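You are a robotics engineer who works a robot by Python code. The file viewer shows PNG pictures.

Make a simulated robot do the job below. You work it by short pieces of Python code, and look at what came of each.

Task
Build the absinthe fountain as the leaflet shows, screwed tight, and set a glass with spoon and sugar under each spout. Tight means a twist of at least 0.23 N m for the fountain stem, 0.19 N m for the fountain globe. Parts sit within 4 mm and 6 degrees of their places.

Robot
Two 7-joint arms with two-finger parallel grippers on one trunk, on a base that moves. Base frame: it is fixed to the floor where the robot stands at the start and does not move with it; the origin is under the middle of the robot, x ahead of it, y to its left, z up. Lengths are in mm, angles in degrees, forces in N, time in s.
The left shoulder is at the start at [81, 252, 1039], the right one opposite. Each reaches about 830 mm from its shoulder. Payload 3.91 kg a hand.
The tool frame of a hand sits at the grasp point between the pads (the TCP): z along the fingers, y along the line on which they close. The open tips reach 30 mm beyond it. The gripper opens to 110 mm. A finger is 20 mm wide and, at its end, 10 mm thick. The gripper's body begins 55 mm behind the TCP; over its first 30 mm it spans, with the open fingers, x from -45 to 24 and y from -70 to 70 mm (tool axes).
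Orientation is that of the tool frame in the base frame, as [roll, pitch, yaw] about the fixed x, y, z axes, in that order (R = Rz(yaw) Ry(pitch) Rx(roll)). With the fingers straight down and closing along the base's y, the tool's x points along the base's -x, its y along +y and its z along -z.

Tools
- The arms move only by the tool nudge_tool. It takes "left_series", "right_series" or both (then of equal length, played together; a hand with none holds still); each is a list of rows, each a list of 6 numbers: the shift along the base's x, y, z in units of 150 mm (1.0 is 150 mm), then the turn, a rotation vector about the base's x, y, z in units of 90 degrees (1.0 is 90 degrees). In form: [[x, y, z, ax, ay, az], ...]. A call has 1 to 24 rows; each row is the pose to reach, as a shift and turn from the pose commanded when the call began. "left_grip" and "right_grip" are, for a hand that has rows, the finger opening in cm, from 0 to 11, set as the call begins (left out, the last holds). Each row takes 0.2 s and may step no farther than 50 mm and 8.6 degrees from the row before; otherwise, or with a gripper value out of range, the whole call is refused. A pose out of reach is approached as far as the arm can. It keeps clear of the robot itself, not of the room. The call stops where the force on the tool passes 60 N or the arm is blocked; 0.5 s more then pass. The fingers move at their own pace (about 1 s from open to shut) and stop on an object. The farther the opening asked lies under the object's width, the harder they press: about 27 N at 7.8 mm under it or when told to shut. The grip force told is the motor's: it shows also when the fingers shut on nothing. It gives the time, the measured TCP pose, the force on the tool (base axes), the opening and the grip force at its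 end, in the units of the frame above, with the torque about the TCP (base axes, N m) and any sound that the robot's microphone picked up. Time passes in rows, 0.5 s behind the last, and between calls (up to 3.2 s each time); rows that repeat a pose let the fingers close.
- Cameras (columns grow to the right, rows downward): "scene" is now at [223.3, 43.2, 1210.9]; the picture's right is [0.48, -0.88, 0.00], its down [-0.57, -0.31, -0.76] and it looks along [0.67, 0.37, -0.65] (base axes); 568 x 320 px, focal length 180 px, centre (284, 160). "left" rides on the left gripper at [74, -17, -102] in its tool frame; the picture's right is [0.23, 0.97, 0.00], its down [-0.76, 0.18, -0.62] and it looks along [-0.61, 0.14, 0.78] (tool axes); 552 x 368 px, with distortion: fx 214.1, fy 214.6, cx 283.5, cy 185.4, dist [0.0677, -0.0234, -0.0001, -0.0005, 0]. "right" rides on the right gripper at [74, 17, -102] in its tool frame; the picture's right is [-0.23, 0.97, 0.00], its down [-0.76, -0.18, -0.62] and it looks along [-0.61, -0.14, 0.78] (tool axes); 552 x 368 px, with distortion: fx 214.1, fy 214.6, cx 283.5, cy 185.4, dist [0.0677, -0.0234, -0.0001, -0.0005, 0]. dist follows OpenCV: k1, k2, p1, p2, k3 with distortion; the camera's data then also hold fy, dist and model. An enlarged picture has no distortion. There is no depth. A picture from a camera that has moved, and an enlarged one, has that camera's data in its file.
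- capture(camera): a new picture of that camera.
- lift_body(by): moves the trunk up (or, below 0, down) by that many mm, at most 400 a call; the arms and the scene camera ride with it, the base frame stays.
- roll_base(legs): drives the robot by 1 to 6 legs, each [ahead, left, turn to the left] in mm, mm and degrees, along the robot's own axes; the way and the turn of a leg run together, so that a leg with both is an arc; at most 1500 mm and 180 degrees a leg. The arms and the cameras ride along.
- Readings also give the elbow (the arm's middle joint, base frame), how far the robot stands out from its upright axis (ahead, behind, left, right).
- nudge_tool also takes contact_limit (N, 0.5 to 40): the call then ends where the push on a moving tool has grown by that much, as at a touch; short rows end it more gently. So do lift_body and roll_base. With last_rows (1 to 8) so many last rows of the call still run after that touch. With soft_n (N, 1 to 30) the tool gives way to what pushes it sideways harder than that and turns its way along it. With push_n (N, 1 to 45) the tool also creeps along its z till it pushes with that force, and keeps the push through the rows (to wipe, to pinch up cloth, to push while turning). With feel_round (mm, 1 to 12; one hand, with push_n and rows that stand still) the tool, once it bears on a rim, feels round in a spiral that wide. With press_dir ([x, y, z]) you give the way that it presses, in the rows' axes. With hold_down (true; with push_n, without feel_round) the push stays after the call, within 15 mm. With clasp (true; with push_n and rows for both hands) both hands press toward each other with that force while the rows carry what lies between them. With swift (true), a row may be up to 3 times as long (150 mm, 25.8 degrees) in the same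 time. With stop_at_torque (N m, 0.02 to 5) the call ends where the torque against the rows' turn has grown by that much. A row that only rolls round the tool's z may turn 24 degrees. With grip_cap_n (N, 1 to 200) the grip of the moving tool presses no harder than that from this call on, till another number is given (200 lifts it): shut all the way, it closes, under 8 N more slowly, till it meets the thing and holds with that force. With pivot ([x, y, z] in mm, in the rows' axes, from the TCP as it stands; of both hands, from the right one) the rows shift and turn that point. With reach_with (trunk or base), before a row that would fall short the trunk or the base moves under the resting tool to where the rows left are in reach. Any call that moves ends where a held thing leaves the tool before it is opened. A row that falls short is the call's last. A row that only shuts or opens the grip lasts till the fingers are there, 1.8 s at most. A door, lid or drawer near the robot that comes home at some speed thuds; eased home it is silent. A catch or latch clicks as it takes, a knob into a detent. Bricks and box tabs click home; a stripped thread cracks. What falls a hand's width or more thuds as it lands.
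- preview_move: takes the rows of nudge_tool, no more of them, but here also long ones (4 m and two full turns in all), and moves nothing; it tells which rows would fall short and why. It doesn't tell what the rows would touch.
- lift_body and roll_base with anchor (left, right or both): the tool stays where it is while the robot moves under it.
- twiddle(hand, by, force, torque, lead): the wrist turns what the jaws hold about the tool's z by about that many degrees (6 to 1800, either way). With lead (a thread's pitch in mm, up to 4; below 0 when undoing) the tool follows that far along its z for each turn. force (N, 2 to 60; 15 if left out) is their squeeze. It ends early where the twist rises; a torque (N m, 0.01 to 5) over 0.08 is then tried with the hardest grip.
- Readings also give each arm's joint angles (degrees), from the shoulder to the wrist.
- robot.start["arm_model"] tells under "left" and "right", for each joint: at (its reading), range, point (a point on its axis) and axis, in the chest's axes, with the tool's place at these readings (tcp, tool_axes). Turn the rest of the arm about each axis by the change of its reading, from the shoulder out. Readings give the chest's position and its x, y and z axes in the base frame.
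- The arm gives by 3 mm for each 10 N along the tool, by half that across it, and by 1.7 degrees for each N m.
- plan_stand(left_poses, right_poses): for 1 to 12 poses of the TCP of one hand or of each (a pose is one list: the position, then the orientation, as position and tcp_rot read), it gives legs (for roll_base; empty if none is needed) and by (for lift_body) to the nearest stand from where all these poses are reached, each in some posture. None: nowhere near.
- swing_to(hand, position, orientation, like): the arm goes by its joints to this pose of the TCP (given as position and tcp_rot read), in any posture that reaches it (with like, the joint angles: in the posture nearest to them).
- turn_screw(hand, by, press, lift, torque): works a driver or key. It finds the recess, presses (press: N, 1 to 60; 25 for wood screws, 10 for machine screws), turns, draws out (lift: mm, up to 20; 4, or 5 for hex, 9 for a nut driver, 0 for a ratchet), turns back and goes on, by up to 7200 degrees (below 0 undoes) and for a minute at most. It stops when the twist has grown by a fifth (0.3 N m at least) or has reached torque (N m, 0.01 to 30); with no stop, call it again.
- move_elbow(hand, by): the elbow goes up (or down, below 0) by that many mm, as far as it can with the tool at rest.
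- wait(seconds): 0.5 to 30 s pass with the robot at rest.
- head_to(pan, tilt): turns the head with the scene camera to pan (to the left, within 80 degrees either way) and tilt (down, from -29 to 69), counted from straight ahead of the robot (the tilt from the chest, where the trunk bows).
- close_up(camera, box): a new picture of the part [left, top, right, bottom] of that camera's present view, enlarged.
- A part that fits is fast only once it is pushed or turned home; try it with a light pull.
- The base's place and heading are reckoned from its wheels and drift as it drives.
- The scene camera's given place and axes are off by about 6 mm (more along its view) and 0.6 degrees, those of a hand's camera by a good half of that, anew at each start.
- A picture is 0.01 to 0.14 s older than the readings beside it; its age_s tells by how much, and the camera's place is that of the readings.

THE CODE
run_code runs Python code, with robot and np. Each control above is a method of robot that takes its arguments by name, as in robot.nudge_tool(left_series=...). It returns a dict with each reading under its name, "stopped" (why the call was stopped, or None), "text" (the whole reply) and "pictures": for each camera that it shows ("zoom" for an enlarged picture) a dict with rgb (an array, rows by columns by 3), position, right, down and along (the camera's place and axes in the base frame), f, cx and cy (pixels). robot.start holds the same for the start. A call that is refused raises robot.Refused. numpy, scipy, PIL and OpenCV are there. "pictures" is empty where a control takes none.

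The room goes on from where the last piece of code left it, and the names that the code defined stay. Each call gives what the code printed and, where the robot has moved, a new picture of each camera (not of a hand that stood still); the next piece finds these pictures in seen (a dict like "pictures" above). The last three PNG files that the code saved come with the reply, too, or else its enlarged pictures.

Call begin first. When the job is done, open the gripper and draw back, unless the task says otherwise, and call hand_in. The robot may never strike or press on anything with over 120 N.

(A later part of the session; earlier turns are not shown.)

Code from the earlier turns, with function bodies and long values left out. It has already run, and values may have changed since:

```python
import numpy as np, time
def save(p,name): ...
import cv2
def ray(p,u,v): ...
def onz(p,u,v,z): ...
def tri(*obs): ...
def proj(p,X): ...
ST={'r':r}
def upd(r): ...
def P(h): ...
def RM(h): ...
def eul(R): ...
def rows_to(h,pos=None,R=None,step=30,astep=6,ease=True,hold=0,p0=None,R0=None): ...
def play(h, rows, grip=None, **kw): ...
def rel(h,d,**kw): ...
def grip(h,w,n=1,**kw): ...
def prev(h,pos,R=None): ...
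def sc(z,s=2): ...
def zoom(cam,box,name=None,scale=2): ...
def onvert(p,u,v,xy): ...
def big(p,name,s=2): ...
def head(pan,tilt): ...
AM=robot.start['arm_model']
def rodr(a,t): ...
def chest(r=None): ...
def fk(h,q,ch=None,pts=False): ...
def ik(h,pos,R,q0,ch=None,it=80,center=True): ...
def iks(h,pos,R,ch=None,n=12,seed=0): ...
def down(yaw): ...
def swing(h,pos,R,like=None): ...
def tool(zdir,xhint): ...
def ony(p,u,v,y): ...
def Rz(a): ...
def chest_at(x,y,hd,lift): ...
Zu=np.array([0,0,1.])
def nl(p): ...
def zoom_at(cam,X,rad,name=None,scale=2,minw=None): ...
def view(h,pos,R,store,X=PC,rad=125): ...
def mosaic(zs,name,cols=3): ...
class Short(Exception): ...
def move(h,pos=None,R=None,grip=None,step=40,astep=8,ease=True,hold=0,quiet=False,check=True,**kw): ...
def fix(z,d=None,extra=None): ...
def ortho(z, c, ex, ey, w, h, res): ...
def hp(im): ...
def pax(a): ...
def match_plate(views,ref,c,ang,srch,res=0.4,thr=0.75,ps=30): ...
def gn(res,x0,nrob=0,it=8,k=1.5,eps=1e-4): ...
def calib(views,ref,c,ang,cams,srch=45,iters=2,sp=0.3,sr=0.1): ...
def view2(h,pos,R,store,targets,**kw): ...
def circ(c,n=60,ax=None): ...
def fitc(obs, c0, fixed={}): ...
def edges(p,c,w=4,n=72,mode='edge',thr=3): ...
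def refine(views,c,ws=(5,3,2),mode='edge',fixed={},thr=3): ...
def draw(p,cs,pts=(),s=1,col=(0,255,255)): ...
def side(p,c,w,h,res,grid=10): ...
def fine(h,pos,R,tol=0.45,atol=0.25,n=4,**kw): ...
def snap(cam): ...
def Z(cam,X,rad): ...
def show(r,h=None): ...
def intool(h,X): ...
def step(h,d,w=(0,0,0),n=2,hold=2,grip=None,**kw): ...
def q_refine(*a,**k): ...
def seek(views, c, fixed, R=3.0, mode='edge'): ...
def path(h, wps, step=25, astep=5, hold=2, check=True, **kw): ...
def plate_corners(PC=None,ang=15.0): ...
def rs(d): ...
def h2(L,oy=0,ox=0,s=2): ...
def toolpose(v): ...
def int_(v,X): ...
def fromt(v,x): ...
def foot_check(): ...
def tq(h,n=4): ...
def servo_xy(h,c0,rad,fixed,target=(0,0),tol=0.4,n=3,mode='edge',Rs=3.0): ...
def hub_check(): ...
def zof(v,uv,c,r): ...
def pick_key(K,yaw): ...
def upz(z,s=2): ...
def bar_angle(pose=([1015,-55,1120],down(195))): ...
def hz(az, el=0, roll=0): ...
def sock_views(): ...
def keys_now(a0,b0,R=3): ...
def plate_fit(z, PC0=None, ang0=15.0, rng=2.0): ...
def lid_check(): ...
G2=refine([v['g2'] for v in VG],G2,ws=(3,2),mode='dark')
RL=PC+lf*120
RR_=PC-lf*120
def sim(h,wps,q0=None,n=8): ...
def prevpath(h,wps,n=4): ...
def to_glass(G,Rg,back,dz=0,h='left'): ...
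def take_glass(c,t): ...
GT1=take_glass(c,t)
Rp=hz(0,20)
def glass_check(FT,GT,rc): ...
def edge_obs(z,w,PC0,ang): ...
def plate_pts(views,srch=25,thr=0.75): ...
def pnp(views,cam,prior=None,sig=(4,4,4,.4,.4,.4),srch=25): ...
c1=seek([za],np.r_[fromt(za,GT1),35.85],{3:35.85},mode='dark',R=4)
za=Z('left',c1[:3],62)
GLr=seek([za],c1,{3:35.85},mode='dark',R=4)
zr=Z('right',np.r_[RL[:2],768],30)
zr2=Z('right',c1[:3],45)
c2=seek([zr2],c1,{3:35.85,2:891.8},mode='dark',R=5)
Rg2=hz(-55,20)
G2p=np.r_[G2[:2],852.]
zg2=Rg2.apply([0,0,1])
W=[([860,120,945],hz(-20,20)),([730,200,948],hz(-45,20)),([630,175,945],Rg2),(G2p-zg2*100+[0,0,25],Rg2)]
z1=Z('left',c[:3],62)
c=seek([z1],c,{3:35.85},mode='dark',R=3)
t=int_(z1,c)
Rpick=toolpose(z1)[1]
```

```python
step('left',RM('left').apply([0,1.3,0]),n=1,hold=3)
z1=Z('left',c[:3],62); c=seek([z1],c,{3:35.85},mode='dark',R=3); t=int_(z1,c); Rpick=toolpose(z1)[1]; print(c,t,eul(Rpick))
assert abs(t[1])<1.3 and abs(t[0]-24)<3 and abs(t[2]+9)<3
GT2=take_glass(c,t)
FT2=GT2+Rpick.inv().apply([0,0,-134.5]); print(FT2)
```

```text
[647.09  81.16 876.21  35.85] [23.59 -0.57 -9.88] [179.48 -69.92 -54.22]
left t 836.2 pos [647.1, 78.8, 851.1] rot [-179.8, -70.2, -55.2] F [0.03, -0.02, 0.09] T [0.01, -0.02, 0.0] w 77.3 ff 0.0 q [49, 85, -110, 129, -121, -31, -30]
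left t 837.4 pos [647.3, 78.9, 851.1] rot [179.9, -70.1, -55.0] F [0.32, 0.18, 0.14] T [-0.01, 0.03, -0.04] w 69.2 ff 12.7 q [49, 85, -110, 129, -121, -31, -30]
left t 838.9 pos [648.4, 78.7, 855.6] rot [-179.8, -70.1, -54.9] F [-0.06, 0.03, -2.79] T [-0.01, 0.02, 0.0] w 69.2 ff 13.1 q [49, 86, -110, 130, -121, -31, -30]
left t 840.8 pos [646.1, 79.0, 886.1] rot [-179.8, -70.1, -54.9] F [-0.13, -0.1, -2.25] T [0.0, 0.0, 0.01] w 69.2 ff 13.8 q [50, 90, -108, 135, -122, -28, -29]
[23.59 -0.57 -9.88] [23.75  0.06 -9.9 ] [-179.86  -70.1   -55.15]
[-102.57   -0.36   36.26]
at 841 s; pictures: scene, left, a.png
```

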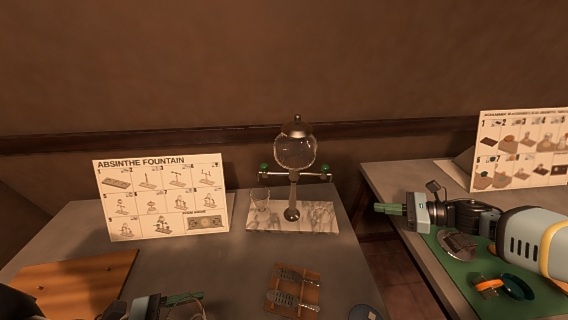

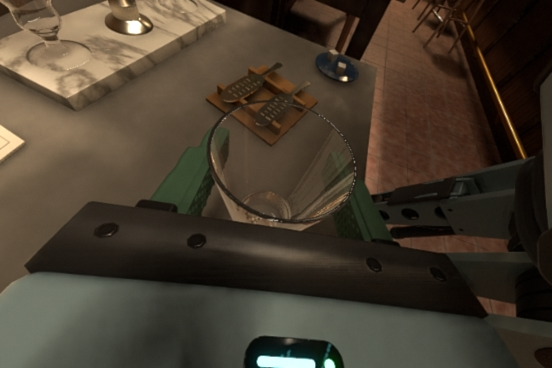

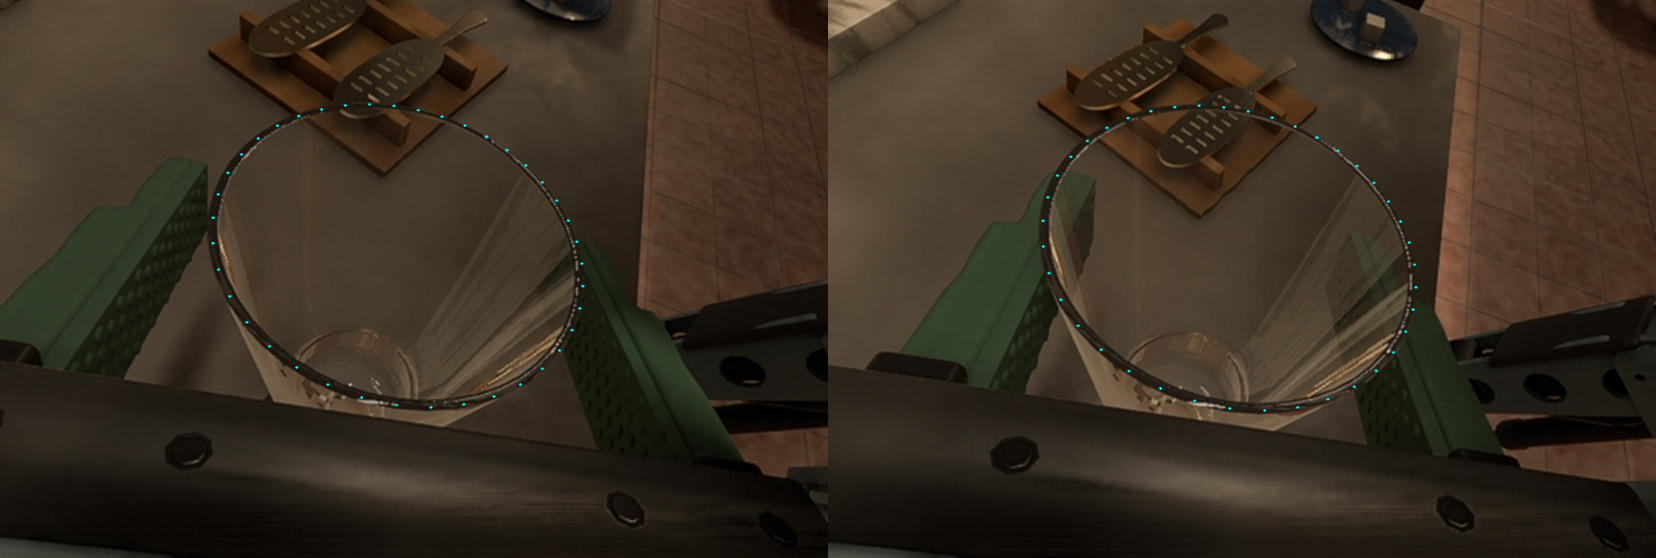

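```python
tg=np.array([RR_[0]-1.5,RR_[1],768.5])-Rp.apply(FT2); print(tg)
W=[([720,100,900],hz(-45,20)),([830,40,908],hz(-22,20)),([900,-100,908],hz(-8,20)),([980,-160,890],Rp)]
sim('left',W+[(tg,Rp)]); print(prevpath('left',W+[(tg,Rp)]))
path('left',W,step=18,astep=4,hold=3); print(ST['r']['left_elbow'])
path('left',[(tg+[-20,0,6],Rp),(tg,Rp)],step=12,hold=3)
za=Z('left',P('left')+[0,0,10],62); c1=seek([za],np.r_[fromt(za,GT2),35.85],{3:35.85},mode='dark',R=3); print('rim',c1,int_(za,c1),'foot',fromt(za,FT2),eul(toolpose(za)[1]))
zr=Z('right',np.r_[RR_[:2],768],42); zs=Z('scene',np.r_[RR_[:2],790],30)
mosaic([draw(zr,[np.r_[RR_,34]],plate_corners(ang=14.8),s=2)],'a.png',1); mosaic([draw(za,[c1]),zs],'b.png',2)
```

```text
[1073.86 -163.68  877.29]
[720. 100. 900.] [  26.   90.  -73.  135. -102.  -26.  -35.] err 0.0 margin 9 elbow [ 483.  417. 1181.]
[830.  40. 908.] [ 35.  64. -67. 136. -35. -45. -96.] err 0.0 margin 7 elbow [ 532.  375. 1051.]
[ 900. -100.  908.] [  46.   27.  -73.  121.  -30.  -74. -108.] err 0.0 margin 9 elbow [633. 218. 941.]
[ 980. -160.  890.] [  52.   10.  -72.   96.  -31.  -74. -104.] err 0.0 margin 26 elbow [681. 124. 940.]
[1073.86 -163.68  877.29] [ 63.   5. -75.  74. -24. -62. -97.] err 0.0 margin 28 elbow [732.  95. 982.]
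every row is in reach
left t 847.8 pos [981.8, -161.0, 892.0] rot [-179.9, -70.0, -0.3] F [0.26, 0.01, -2.52] T [0.02, 0.0, 0.01] w 69.2 ff 13.1 q [66, 12, -88, 96, -22, -80, -90]
[731.3, 138.0, 991.3]
left t 850.7 pos [1073.0, -162.9, 874.8] rot [-179.9, -70.0, -0.2] F [-0.13, 0.09, -2.3] T [0.01, 0.02, 0.04] w 69.2 ff 13.3 q [70, 6, -86, 74, -18, -64, -88]
rim [1072.7  -163.81  899.8    35.85] [23.24  0.24 -8.21] foot [1071.52 -163.28  766.36] [179.91 -70.03  -0.14]
at 851 s; pictures: scene, left, a.png, b.png
```

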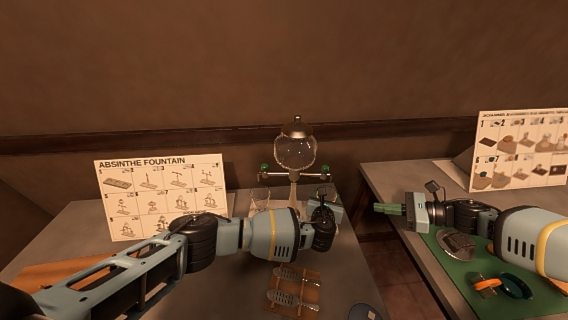

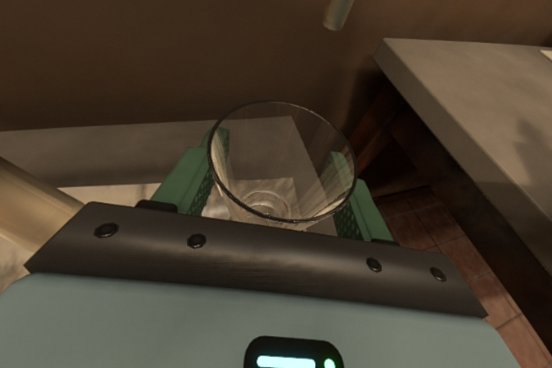

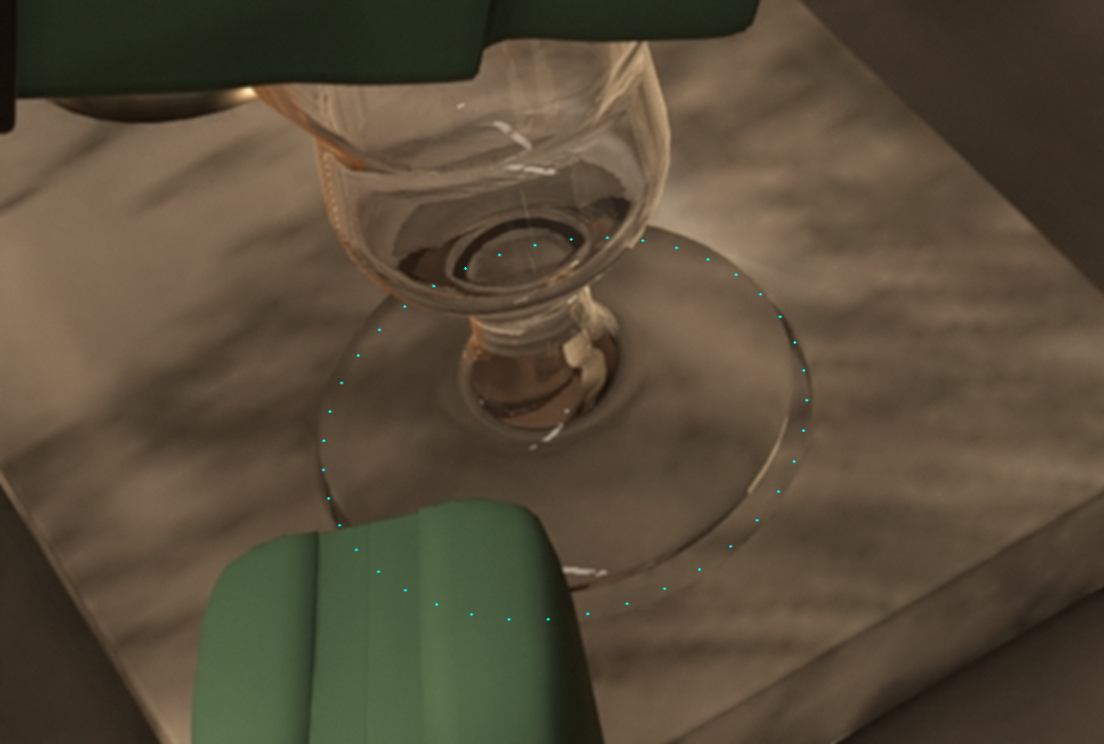

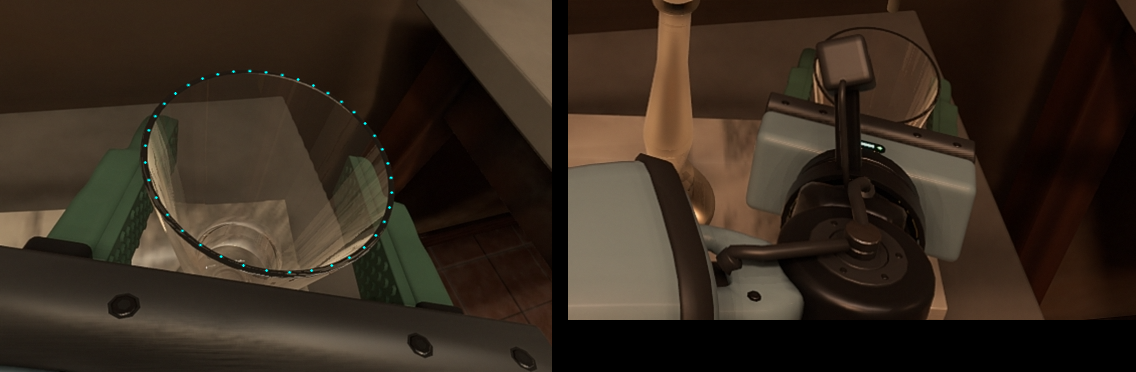

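```python
step('left',[0.8,0.2,-1.5],n=1,hold=2)
r=step('left',[0,0,-11],n=13,hold=0,contact_limit=3); show(r,'left')
show(upd(robot.wait(seconds=0.6)),'left')
za=Z('left',P('left')+[0,0,10],62); print('foot by left',fromt(za,FT2))
zr=Z('right',np.r_[RR_[:2],768],42)
mosaic([draw(zr,[np.r_[RR_,34]],[],s=2)],'a.png',1)
```

```text
left t 854.1 pos [1073.2, -162.6, 869.0] rot [180.0, -70.1, -0.3] F [0.7, 1.0, 0.9] T [-0.05, -0.05, 0.01] w 69.2 ff 13.1 q [70, 6, -86, 72, -19, -64, -87]
  STOP: stopped in row 11 (left hand): the force on the tool changed by as much as was asked; the commanded pose now lies on the row's line, as far along as the tool got {'stopped in row 11 (left hand)': "the force on the tool changed by as much as was asked; the commanded pose now lies on the row's line, as far along as the tool got"}
left t 854.7 pos [1072.7, -162.6, 869.1] rot [180.0, -70.1, -0.2] F [0.53, 0.34, 0.07] T [-0.02, -0.07, 0.04] w 69.2 ff 13.2 q [70, 6, -86, 72, -19, -64, -87]
foot by left [1072.68 -161.91  758.78]
at 855 s; pictures: scene, left, a.png
```

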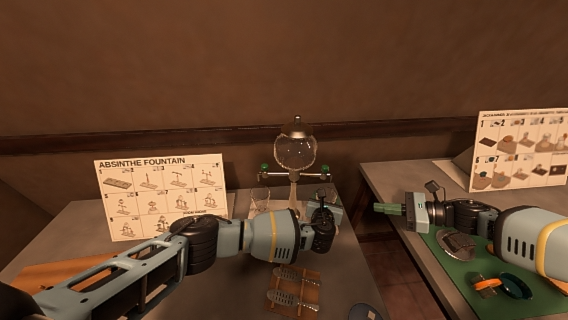

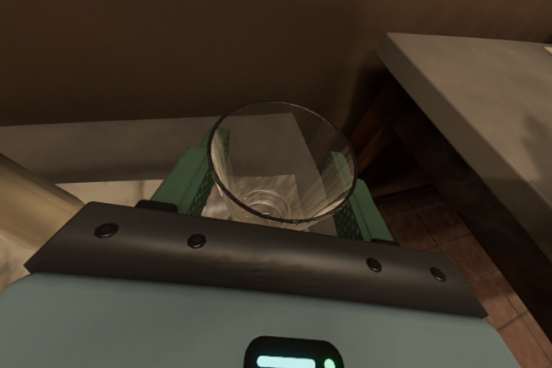

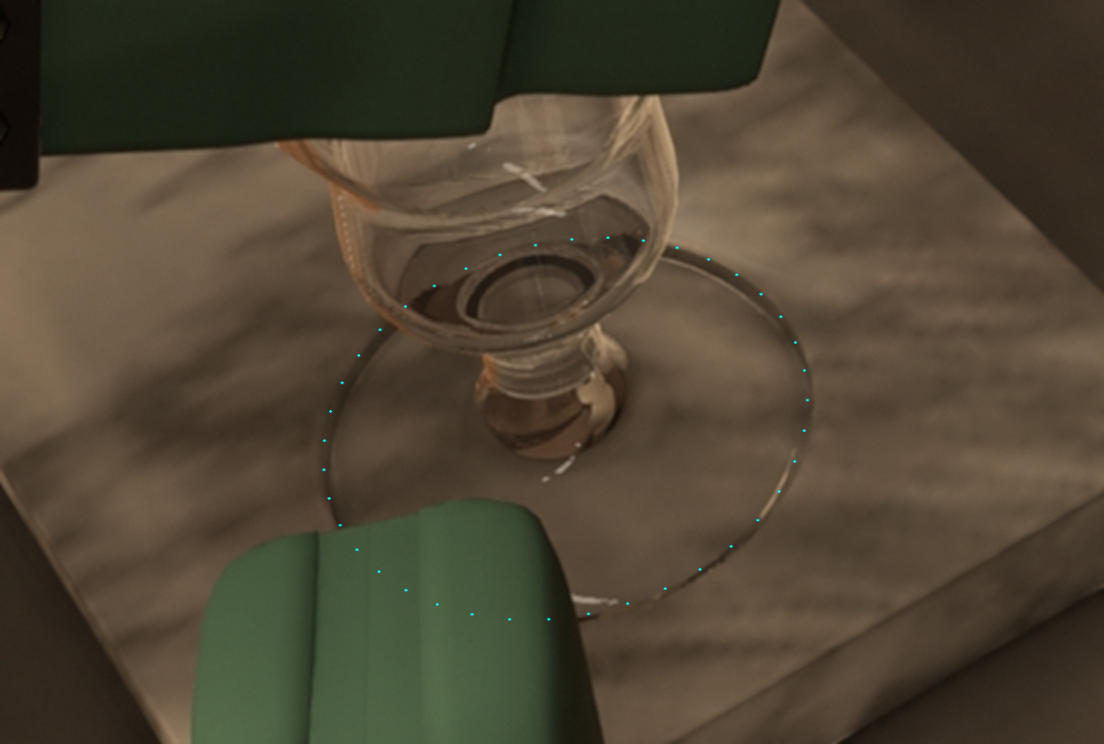

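```python
grip('left',73,n=2); grip('left',96,n=2)
show(step('left',-Rp.apply([0,0,100]),n=8,hold=3),'left')
za=Z('left',np.r_[RR_[:2],892],62); GRr=seek([za],np.r_[RR_[:2],892,35.85],{3:35.85},mode='dark',R=4); print('rim',GRr)
zr2=Z('right',GRr[:3],45); c2=seek([zr2],GRr,{3:35.85},mode='dark',R=5); print('by right',c2)
zr=Z('right',np.r_[RR_[:2],768],42)
move('left',[950,-110,950],hz(5,28),step=20,hold=3)
zb=Z('left',np.r_[RR_[:2],892],50); zc=Z('left',np.r_[RL[:2],892],50)
print(seek([zb],GRr,{3:35.85},mode='dark',R=4),seek([zc],GLr,{3:35.85},mode='dark',R=4))
mosaic([draw(zr,[np.r_[RR_,34]],[]),draw(za,[GRr]),draw(zr2,[c2]),zb,zc],'a.png',3)
```

```text
left t 855.6 pos [1072.1, -162.8, 867.3] rot [179.4, -69.6, 0.3] F [0.11, 0.09, 0.24] T [-0.01, 0.0, 0.01] w 73.6 ff 0.0 q [70, 6, -86, 73, -19, -64, -87]
left t 856.4 pos [1072.1, -162.8, 867.1] rot [180.0, -70.1, -0.1] F [0.13, 0.02, 0.06] T [0.0, -0.02, -0.02] w 96.4 ff 0.1 q [70, 6, -86, 72, -19, -64, -87]
left t 858.7 pos [980.5, -162.1, 902.9] rot [180.0, -70.0, -0.2] F [-0.41, 0.0, -0.18] T [0.01, -0.01, 0.03] w 96.4 ff 0.0 q [66, 12, -87, 98, -21, -81, -92]
rim [1072.93 -162.33  893.81   35.85]
by right [1074.   -163.86  892.76   35.85]
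left t 860.6 pos [949.9, -110.8, 948.8] rot [-179.8, -61.9, 4.8] F [0.23, -0.26, -0.28] T [-0.02, 0.0, 0.01] w 96.4 ff 0.0 q [68, 19, -82, 114, -9, -94, -98]
[1072.76 -161.79  892.98   35.85] [1012.3    67.92  894.06   35.85]
at 861 s; pictures: scene, left, a.png
```

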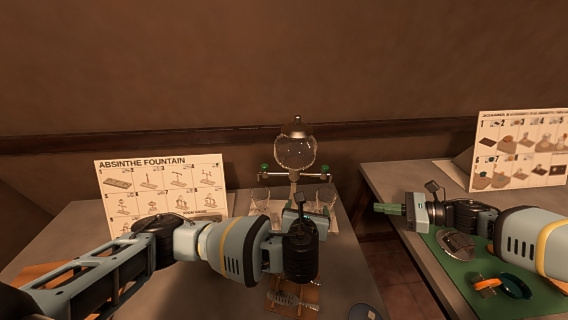

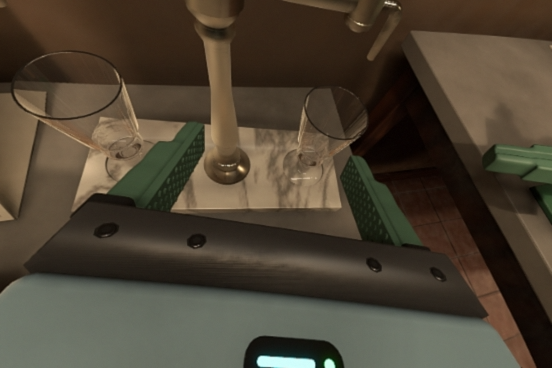

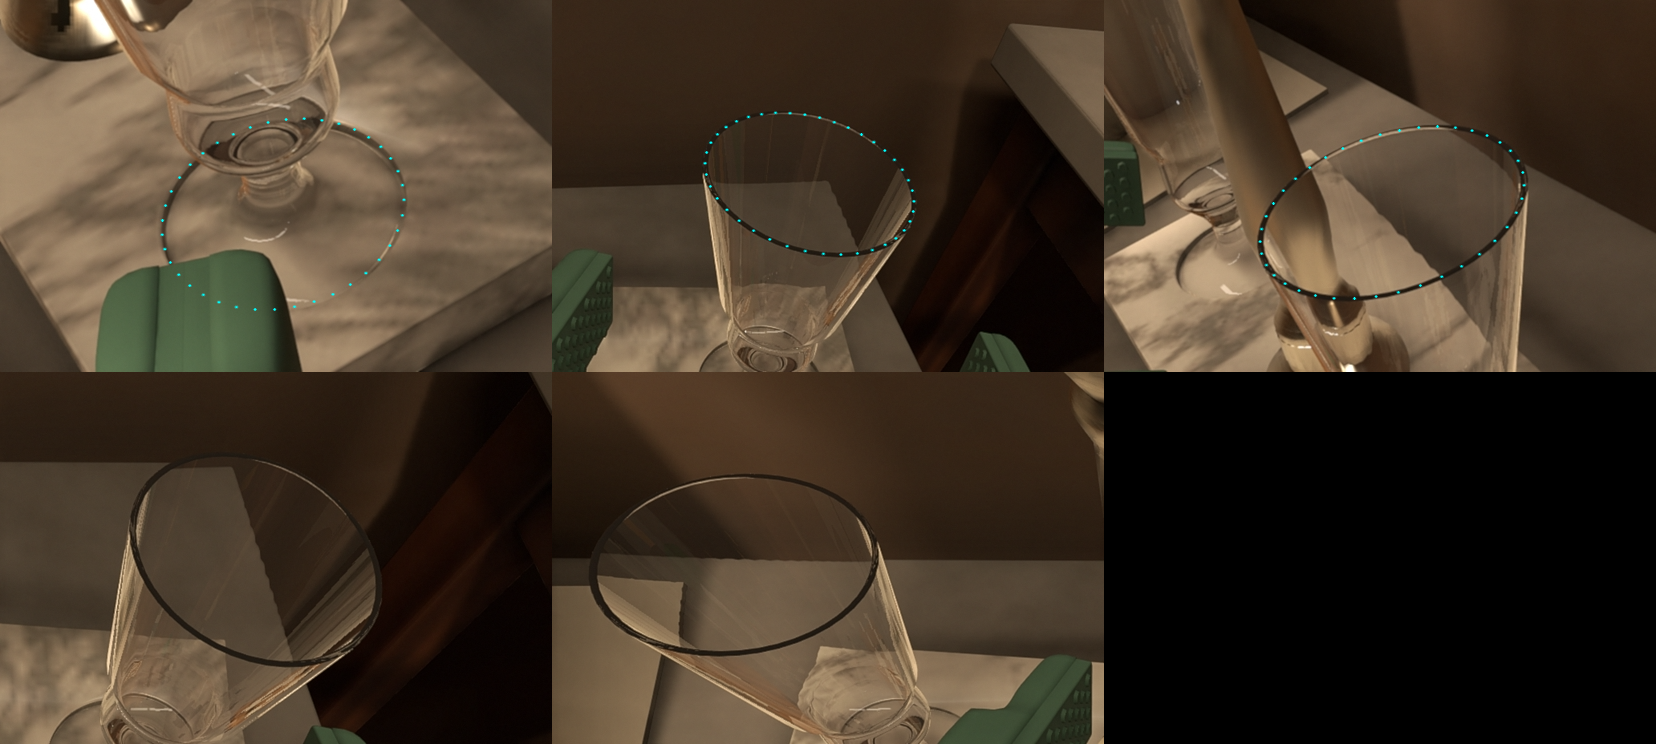

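```python
zlf=snap('left')
path('left',[([880,-90,960],hz(5,55)),([810,-100,950],down(5))],step=25,astep=6)
VSp=[]
TS={'sp':([790,-130,760],95),'s1':([760,-125,762],60),'s2':([820,-130,762],60)}
view2('left',[780,-130,930],down(5),VSp,TS)
view2('left',[790,-110,930],down(90),VSp,TS)
view2('left',[815,-130,920],down(180),VSp,TS)
ims=[ortho(v['sp'],[790,-130,762],[0,-1,0],[-1,0,0],200,150,0.33)[0] for v in VSp]
mosaic(ims,'a.png',3); mosaic([v['sp'] for v in VSp],'b.png',3)
```

```text
left t 864.0 pos [808.5, -98.9, 951.3] rot [-179.7, 0.2, 5.0] F [0.07, -0.16, 0.32] T [-0.01, 0.01, 0.04] w 96.4 ff 0.1 q [77, 22, -72, 119, 67, -108, -89]
[ 780.3 -132.2  928.1] [179.8   0.    4.9] [80, 18, -82, 119, 67, -102, -81]
[ 791.8 -108.7  930.5] [179.9  -0.1  90.1] [84, 22, -84, 120, 69, -98, 2]
[ 813.5 -129.   920.9] [-179.8   -0.1 -179.9] [79, 18, -80, 113, 65, -101, 87]
at 874 s; pictures: scene, left, a.png, b.png
```

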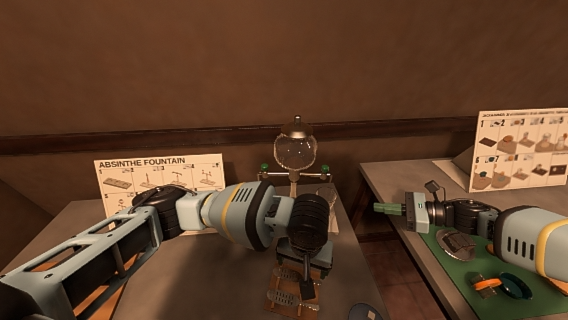

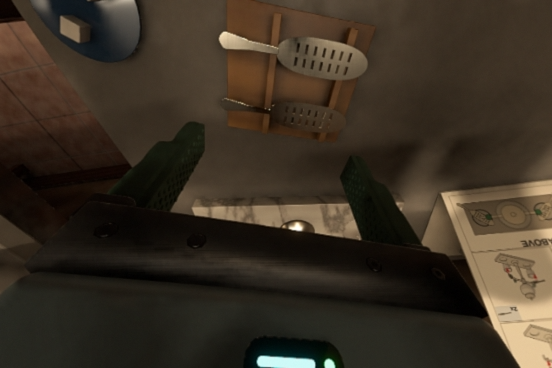

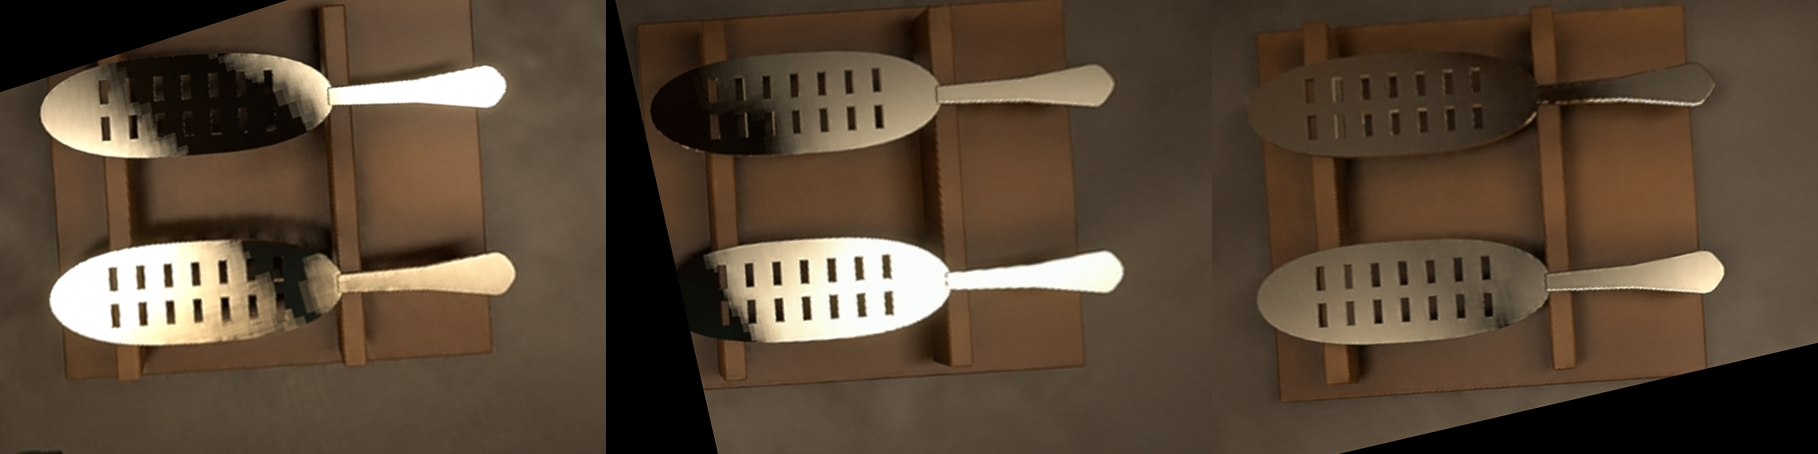

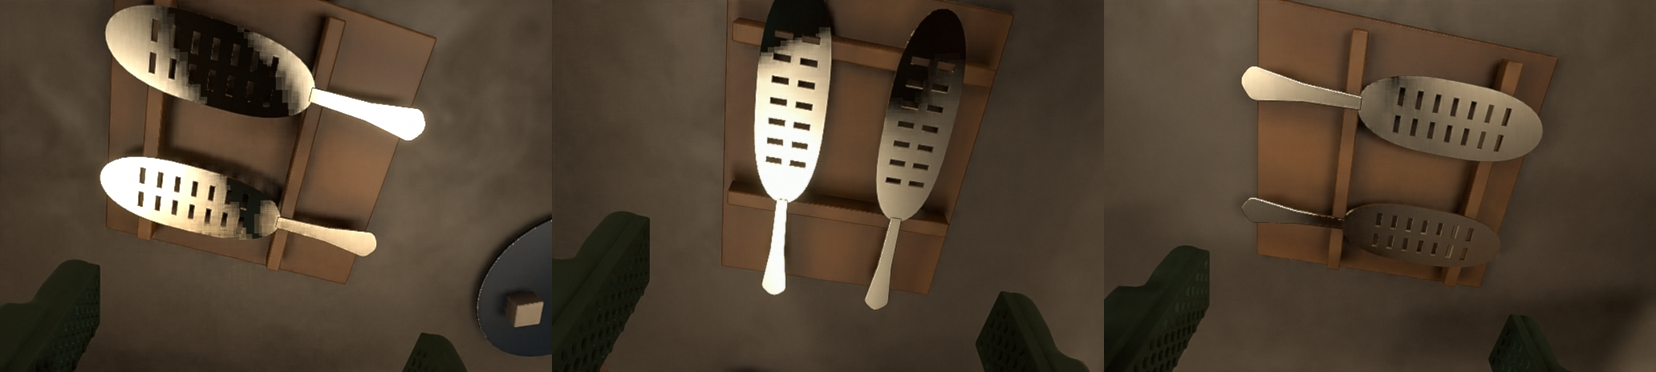

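```python
print(P('left'),P('right'))
print(len(VSp), [list(v.keys()) for v in VSp])
a=snap('scene'); b=snap('left'); c=snap('right')
mosaic([a['rgb'],b['rgb'],c['rgb']],'a.png',3)
```

```text
[ 813.5 -129.   920.9] [1044.7 -340.   924.1]
3 [['sp', 's1', 's2', 'full'], ['sp', 's1', 's2', 'full'], ['sp', 's1', 's2', 'full']]
at 874 s; pictures: a.png
```

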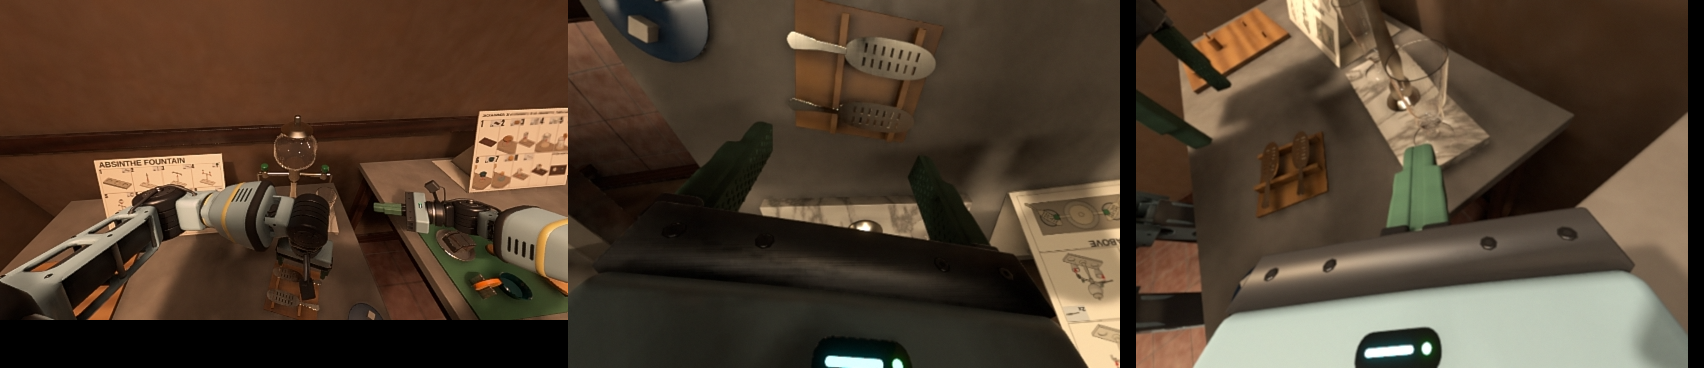

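```python
ims=[]
for v in VSp:
    im,G=ortho(v['sp'],[802,-120,762],[0,-1,0],[-1,0,0],190,130,0.2)
    im=im.copy()
    for k in range(-9,10):
        x=int(475+k*50); cv2.line(im,(x,0),(x,8),(0,255,255),1)
    ims.append(im)
mosaic(ims,'a.png',2)
print([ (v['sp']['position'].round() if hasattr(v['sp']['position'],'round') else v['sp']['position']) for v in VSp])
```

```text
[array([ 854., -111., 1030.]), array([ 778.,  -36., 1031.]), array([ 740., -142., 1023.])]
at 874 s; pictures: a.png
```

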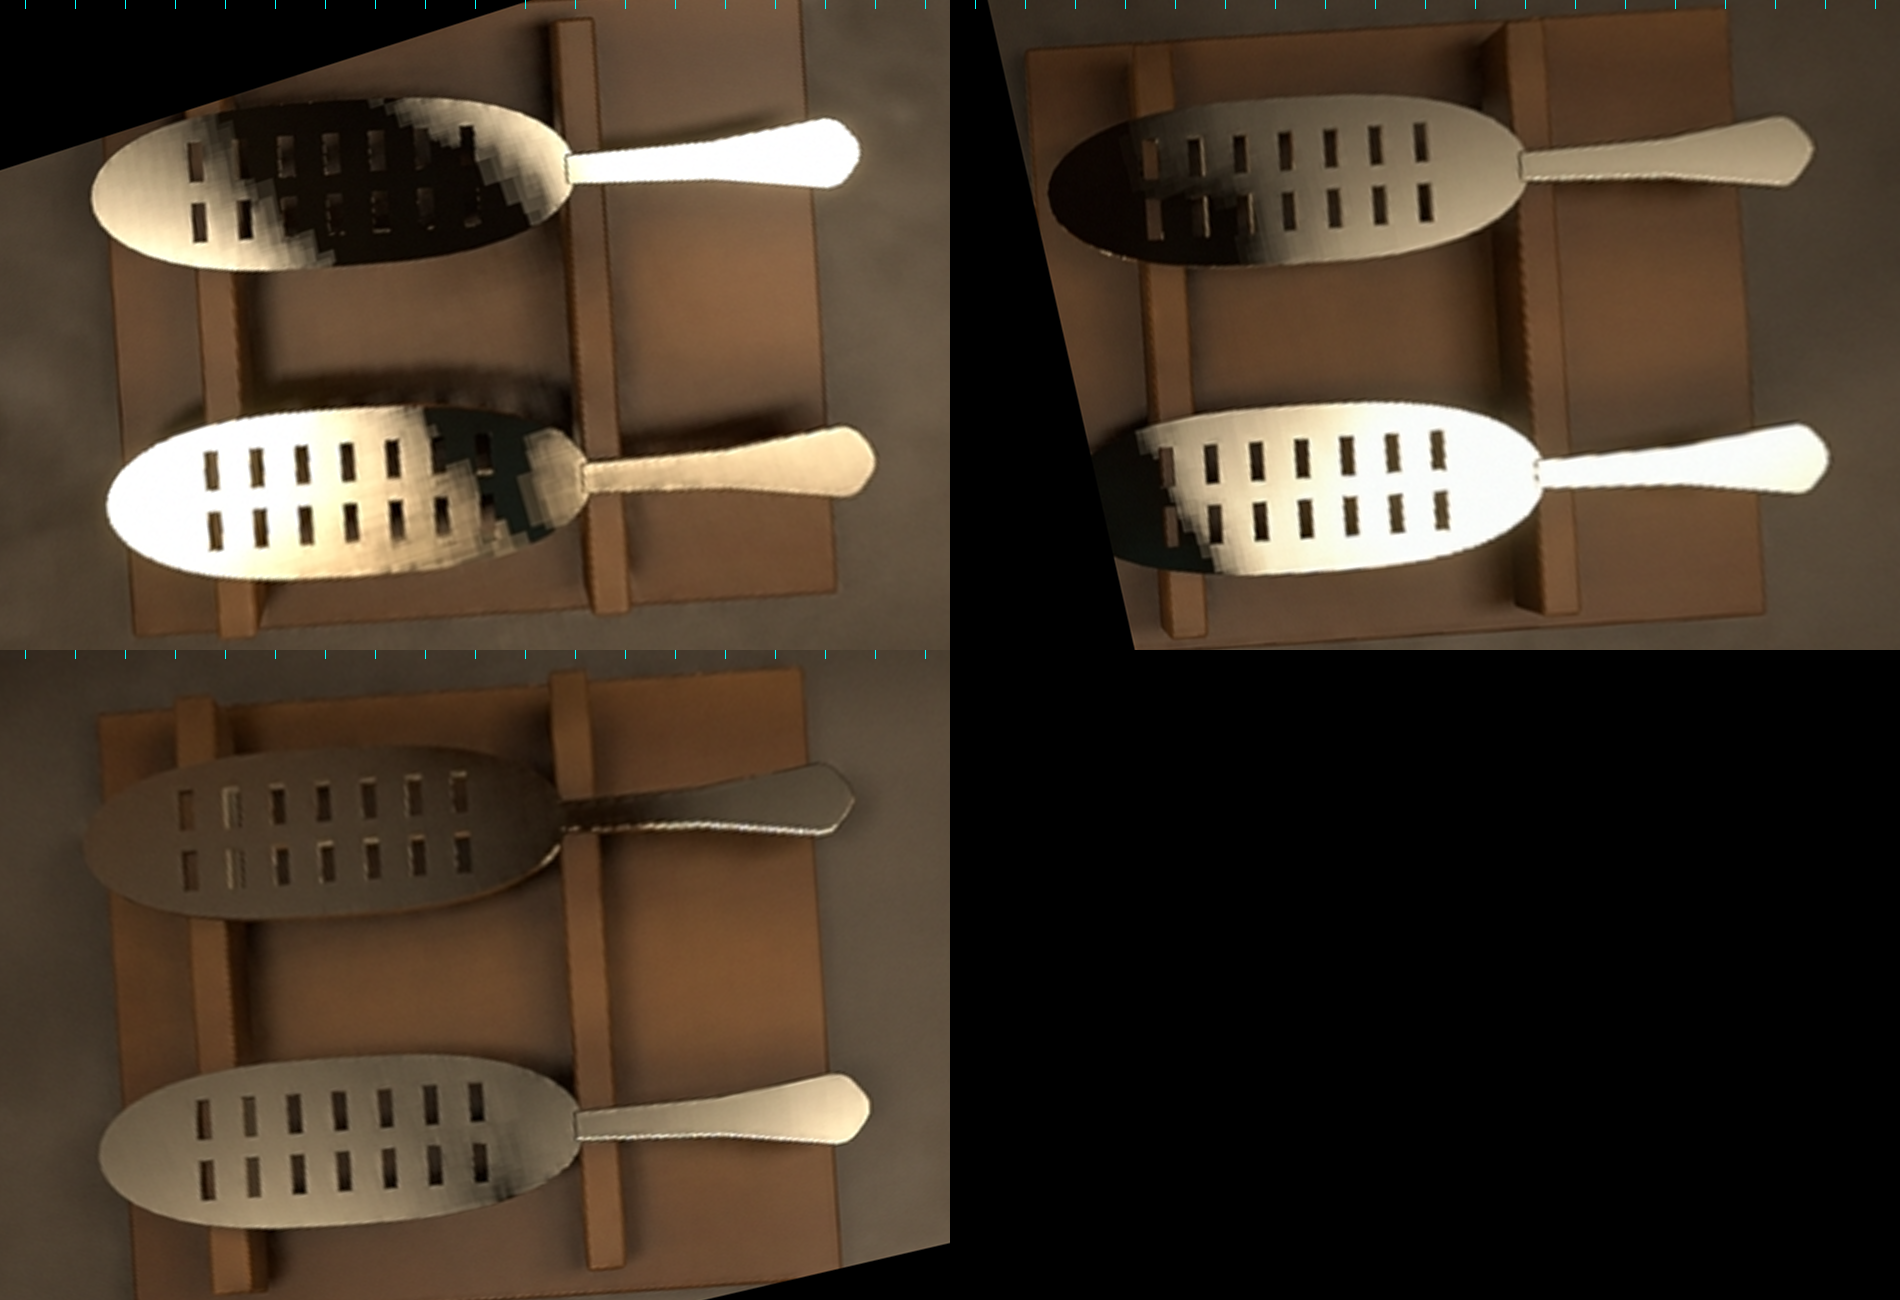

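```python
def px2w(px,py): return np.array([802-(py-325)*0.2,-120-(px-475)*0.2,762])
obs={'far':[[(92,196),(568,169),(860,153)],[(98,193),(572,166),(864,149)],[(84,196),(562,167),(854,150)]],
     'near':[[(107,505),(585,477),(876,460)],[None,(588,474),(881,457)],[(99,504),(578,476),(870,457)]]}
SP={}
for k,o in obs.items():
    pts=[]
    for j in range(3):
        ob=[]
        for i in range(3):
            if o[i][j] is None: continue
            uv=proj(VSp[i]['sp'],px2w(*o[i][j]))[0]; ob.append((VSp[i]['sp'],uv[0],uv[1]))
        t=tri(*ob); print(k,j,t)
        pts.append(np.mean([px2w(*o[i][j]) for i in range(3) if o[i][j] is not None],0))
    d=pts[0]-pts[2]; az=np.degrees(np.arctan2(d[1],d[0])); SP[k]=((pts[0]+pts[1])/2,az); print(k,SP[k],np.linalg.norm(d),np.linalg.norm(pts[0]-pts[1]))
def spoon_tcp(c,az,el,ug=-69,depth=8.5):
    # c: blade centre at mid thickness. contact line centred at ug
    e=np.radians(el); u=Rz(az).apply([1,0,0])
    h=30*np.sin(e)+10*np.cos(e)-depth
    fl=30*np.cos(e)-10*np.sin(e)  # forward of lowest corner
    f1=fl+depth*np.tan(e); f2=fl-depth/np.tan(e)
    return np.array(c,float)+u*(ug-(f1+f2)/2)+Zu*h, hz(az,el)
print(GLr,GRr)
for h,k,G,azp in [('right','near',[1073.3,-162.7,894.3],59.8),('right','far',[1073.3,-162.7,894.3],59.8),('left','far',[1012.5,68.4,894.3],-30.2),('left','near',[1012.5,68.4,894.3],-30.2)]:
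    for el in (40,50,60,70):
        p,R=spoon_tcp(SP[k][0],SP[k][1],el); s=iks(h,p,R,n=8)
        p2,R2=spoon_tcp(G,azp,el); s2=iks(h,p2,R2,n=8)
        print(h,k,el,'pick',[(o[0].round().astype(int).tolist(),round(o[1])) for o in s[:1]],'place',[(o[0].round().astype(int).tolist(),round(o[1])) for o in s2[:1]])
```

```text
far 0 (array([827.53, -43.9 , 765.17]), [0.64, 0.65, 1.2])
far 1 (array([ 833.1 , -138.03,  764.69]), [0.43, 0.34, 0.73])
far 2 (array([ 836.38, -195.76,  764.89]), [0.37, 0.3, 0.67])
far (array([830.77, -90.87, 762.  ]), np.float64(93.30377224491733)) 153.85570440441194 95.36067207071152
near 0 (array([766.22, -46.07, 763.48]), [0.7, 0.7])
near 1 (array([ 772.03, -141.31,  764.45]), [0.52, 0.37, 0.88])
near 2 (array([ 775.58, -198.92,  765.05]), [0.42, 0.35, 0.69])
near (array([768.98, -93.67, 762.  ]), np.float64(93.44397447243045)) 154.81292294608713 96.3061380298381
[1011.71   68.76  892.91   35.85] [1072.93 -162.33  893.81   35.85]
right near 40 pick [([35, 35, -59, 109, -114, 47, -46], 35)] place [([64, 36, -59, 94, -113, 45, -14], 50)]
right near 50 pick [([43, 35, -68, 112, -125, 53, -30], 32)] place [([76, 36, -71, 92, -112, 51, -6], 52)]
right near 60 pick [([55, 33, -81, 113, -130, 58, -15], 31)] place [([85, 33, -80, 89, -107, 57, -2], 55)]
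right near 70 pick [([67, 29, -92, 113, -130, 64, -4], 31)] place [([92, 28, -87, 84, -103, 64, -1], 51)]
right far 40 pick [([46, 33, -64, 98, -103, 45, -51], 46)] place [([64, 36, -59, 94, -113, 45, -14], 50)]
right far 50 pick [([54, 33, -73, 101, -114, 49, -35], 43)] place [([76, 36, -71, 92, -112, 51, -6], 52)]
right far 60 pick [([63, 31, -83, 103, -119, 54, -22], 41)] place [([85, 33, -80, 89, -107, 57, -2], 55)]
right far 70 pick [([72, 27, -92, 102, -121, 61, -13], 42)] place [([92, 28, -87, 84, -103, 64, -1], 51)]
left far 40 pick [] place [([28, 47, -21, 117, -132, 52, 1], 27)]
left far 50 pick [([79, -17, -111, 57, 67, -106, -7], 6)] place [([48, 57, -44, 116, -128, 55, 14], 28)]
left far 60 pick [([82, -10, -109, 68, 69, -99, -3], 13)] place [([68, 59, -65, 113, -121, 60, 19], 31)]
left far 70 pick [([83, -4, -106, 78, 67, -92, -2], 19)] place [([82, 56, -79, 109, -113, 67, 20], 35)]
left near 40 pick [] place [([28, 47, -21, 117, -132, 52, 1], 27)]
left near 50 pick [] place [([48, 57, -44, 116, -128, 55, 14], 28)]
left near 60 pick [([83, -10, -113, 80, 72, -99, 9], 13)] place [([68, 59, -65, 113, -121, 60, 19], 31)]
left near 70 pick [([83, -3, -109, 89, 68, -93, 10], 20)] place [([82, 56, -79, 109, -113, 67, 20], 35)]
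at 874 s; pictures: none, as the robot has not moved
```

```python
pp,Rp=spoon_tcp([769,-93.7,763],93.4,50); print(pp)
wl=[([770,40,960],down(180))]
wr=[([930,-340,940],hz(88,35)),(pp+[0,-15,90],Rp)]
sim('left',wl); sim('right',wr)
path('left',wl)
path('right',wr)
grip('right',30,n=3)
VR=[]
v=view2('right',P('right'),RM('right'),VR,{'sp':([772,-125,763],90)})
mosaic([v['sp']],'a.png',1)
```

```text
[ 773.87 -175.68  783.91]
[770.  40. 960.] [101.  52. -97. 137.  79. -85.  82.] err 0.0 margin 7 elbow [ 700.  339. 1184.]
[ 930. -340.  940.] [ 81.  61. -85. 102. -53.  43. -72.] err 0.0 margin 41 elbow [ 699. -688. 1134.]
[ 773.87 -190.68  873.91] [  67.   43.  -84.  126. -119.   49.  -12.] err 0.0 margin 18 elbow [ 727. -615. 1044.]
left t 877.1 pos [770.7, 38.8, 958.0] rot [-179.8, 0.0, -180.0] F [-0.08, 0.29, 0.19] T [0.0, -0.01, 0.01] w 96.4 ff 0.1 q [79, 51, -73, 136, 74, -99, 79]
right t 881.0 pos [773.0, -191.9, 874.0] rot [-180.0, -40.1, 93.6] F [-0.27, 0.12, -0.28] T [-0.03, -0.03, 0.0] w 0.0 ff 19.5 q [120, 20, -147, 126, -11, -13, -89]
right t 882.2 pos [775.0, -191.4, 873.4] rot [-180.0, -40.1, 93.6] F [-0.05, -0.06, -0.24] T [0.0, 0.0, -0.01] w 30.1 ff 0.0 q [120, 20, -147, 126, -11, -13, -89]
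[ 775.  -191.4  873.3] [-180.   -40.1   93.6] [120, 20, -147, 126, -11, -13, -89]
at 883 s; pictures: scene, right, left, a.png
```

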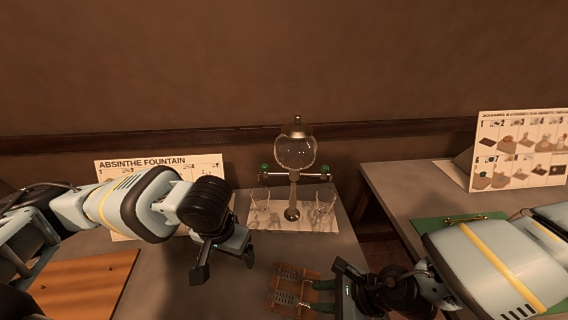

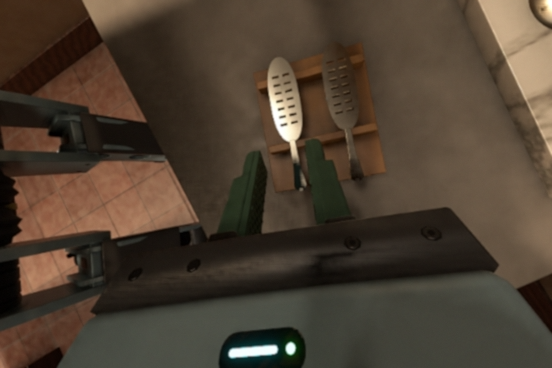

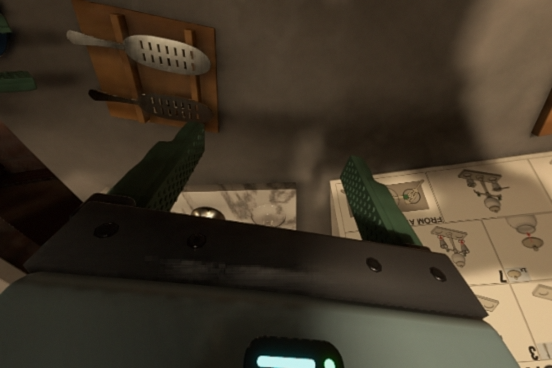

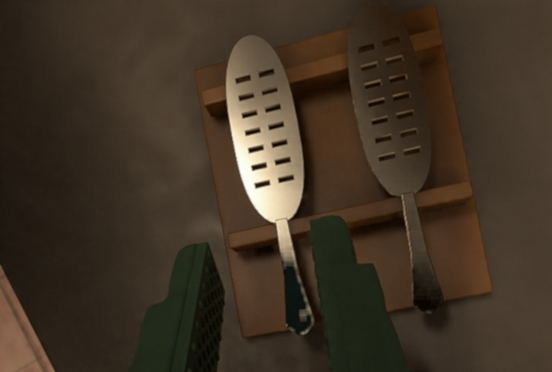

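```python
print(AM['right']['range'], ST['r']['right_elbow'] if 'right_elbow' in ST['r'] else [k for k in ST['r']])
pl,Rl=spoon_tcp([1073.3,-162.7,894.3],59.8,50)
sim('right',[(pp,Rp),(pp+[0,0,130],Rp),(pl+[-40,-60,25],Rl),(pl,Rl)])
def spoon_model(c,az):
    u=Rz(az).apply([1,0,0]); w=Rz(az).apply([0,1,0]); c=np.array(c,float)
    slots=np.array([c+u*a+w*b for a in range(-27,28,9) for b in(-6,6)])
    return slots,np.array([c+48*u,c-48*u,c-106*u])
zl=Z('left',[775,-120,763],80); zr=Z('right',[772,-120,763],70)
ims=[]
for z in (zl,zr):
    im,G=ortho(z,[772,-120,764],[0,-1,0],[-1,0,0],190,70,0.2); im=im.copy()
    s,o=spoon_model([769,-93.7,764],93.4)
    for X in np.r_[s,o]:
        cv2.drawMarker(im,(int(round(475-(X[1]+120)/0.2)),int(round(175-(X[0]-772)/0.2))),(255,0,255),cv2.MARKER_CROSS,9,1)
    ims.append(im)
print(zl['position'],zr['position'])
mosaic(ims,'a.png',1)
```

```text
[[-66.0, 170.0], [-23.0, 147.0], [-147.0, 147.0], [2.0, 144.0], [-164.0, 164.0], [-115.0, 115.0], [-172.0, 172.0]] [834.2, -502.1, 1256.0]
[ 773.87 -175.68  783.91] [  99.   22. -138.  112.    8.  -14. -120.] err 0.0 margin 2 elbow [ 830. -511. 1147.]
[ 773.87 -175.68  913.91] [ 122.   23. -139.  129.   24.  -14. -121.] err 0.0 margin 8 elbow [ 830. -518. 1270.]
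[ 991.99 -293.68  940.21] [ 133.   30. -147.  106.   27.    0. -102.] err 44.9 margin 0 elbow [ 801. -558. 1319.]
[1031.99 -233.68  915.21] [ 125.   19. -147.   92.    5.    2.  -75.] err 3.2 margin 0 elbow [ 832. -498. 1286.]
[ 698.43   26.37 1060.05] [ 792.32 -196.08 1005.52]
at 883 s; pictures: a.png
```

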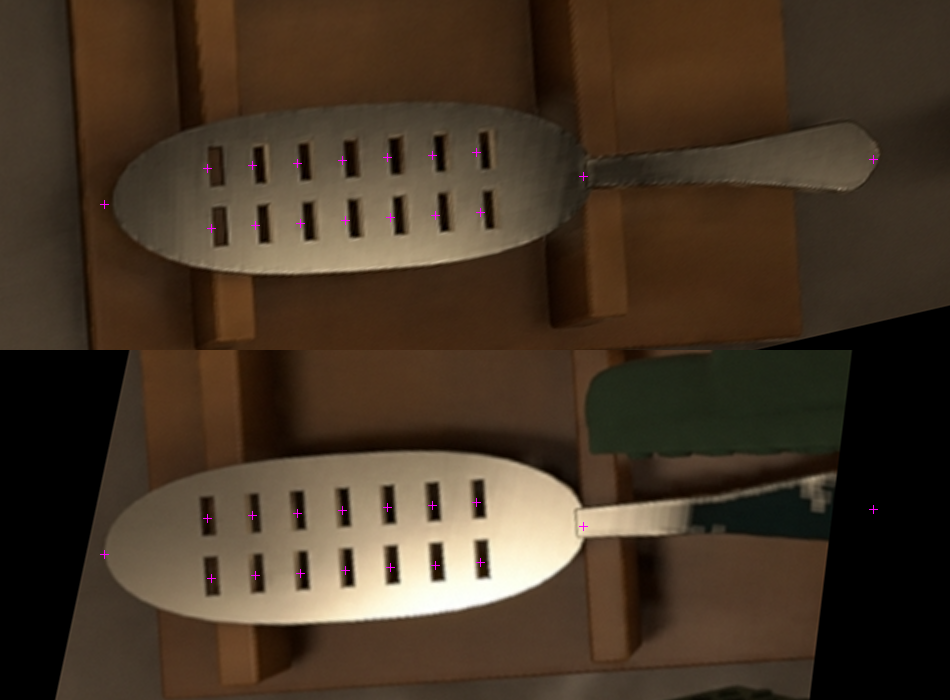

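```python
r=upd(robot.move_elbow(hand='right',by=-170)); show(r,'right'); print(r['right_elbow'])
pp,Rp=spoon_tcp([769.3,-94.2,764],93.4,50)
sim('right',[(pp,Rp),(pp+[0,0,130],Rp),(pl+[-40,-60,25],Rl),(pl,Rl)])
```

```text
right t 885.6 pos [775.1, -191.3, 873.8] rot [179.9, -40.0, 93.5] F [0.0, -0.9, -0.1] T [0.02, -0.01, 0.04] w 30.1 ff 0.1 q [96, 39, -117, 126, 56, -28, -173]
  STOP: None {'right hand out of reach, approached as far as the arm can': 'row 1'}
[791.2, -594.0, 1146.3]
[ 774.17 -176.18  784.91] [  99.   23. -137.  112.   11.  -14. -124.] err 0.0 margin 10 elbow [ 828. -515. 1145.]
[ 774.17 -176.18  914.91] [ 122.   24. -139.  129.   24.  -14. -121.] err 0.0 margin 8 elbow [ 830. -519. 1271.]
[ 991.99 -293.68  940.21] [ 133.   30. -147.  106.   27.    0. -102.] err 44.8 margin 0 elbow [ 801. -558. 1319.]
[1031.99 -233.68  915.21] [ 125.   19. -147.   92.    5.    2.  -75.] err 3.1 margin 0 elbow [ 832. -498. 1286.]
at 886 s; pictures: scene
```

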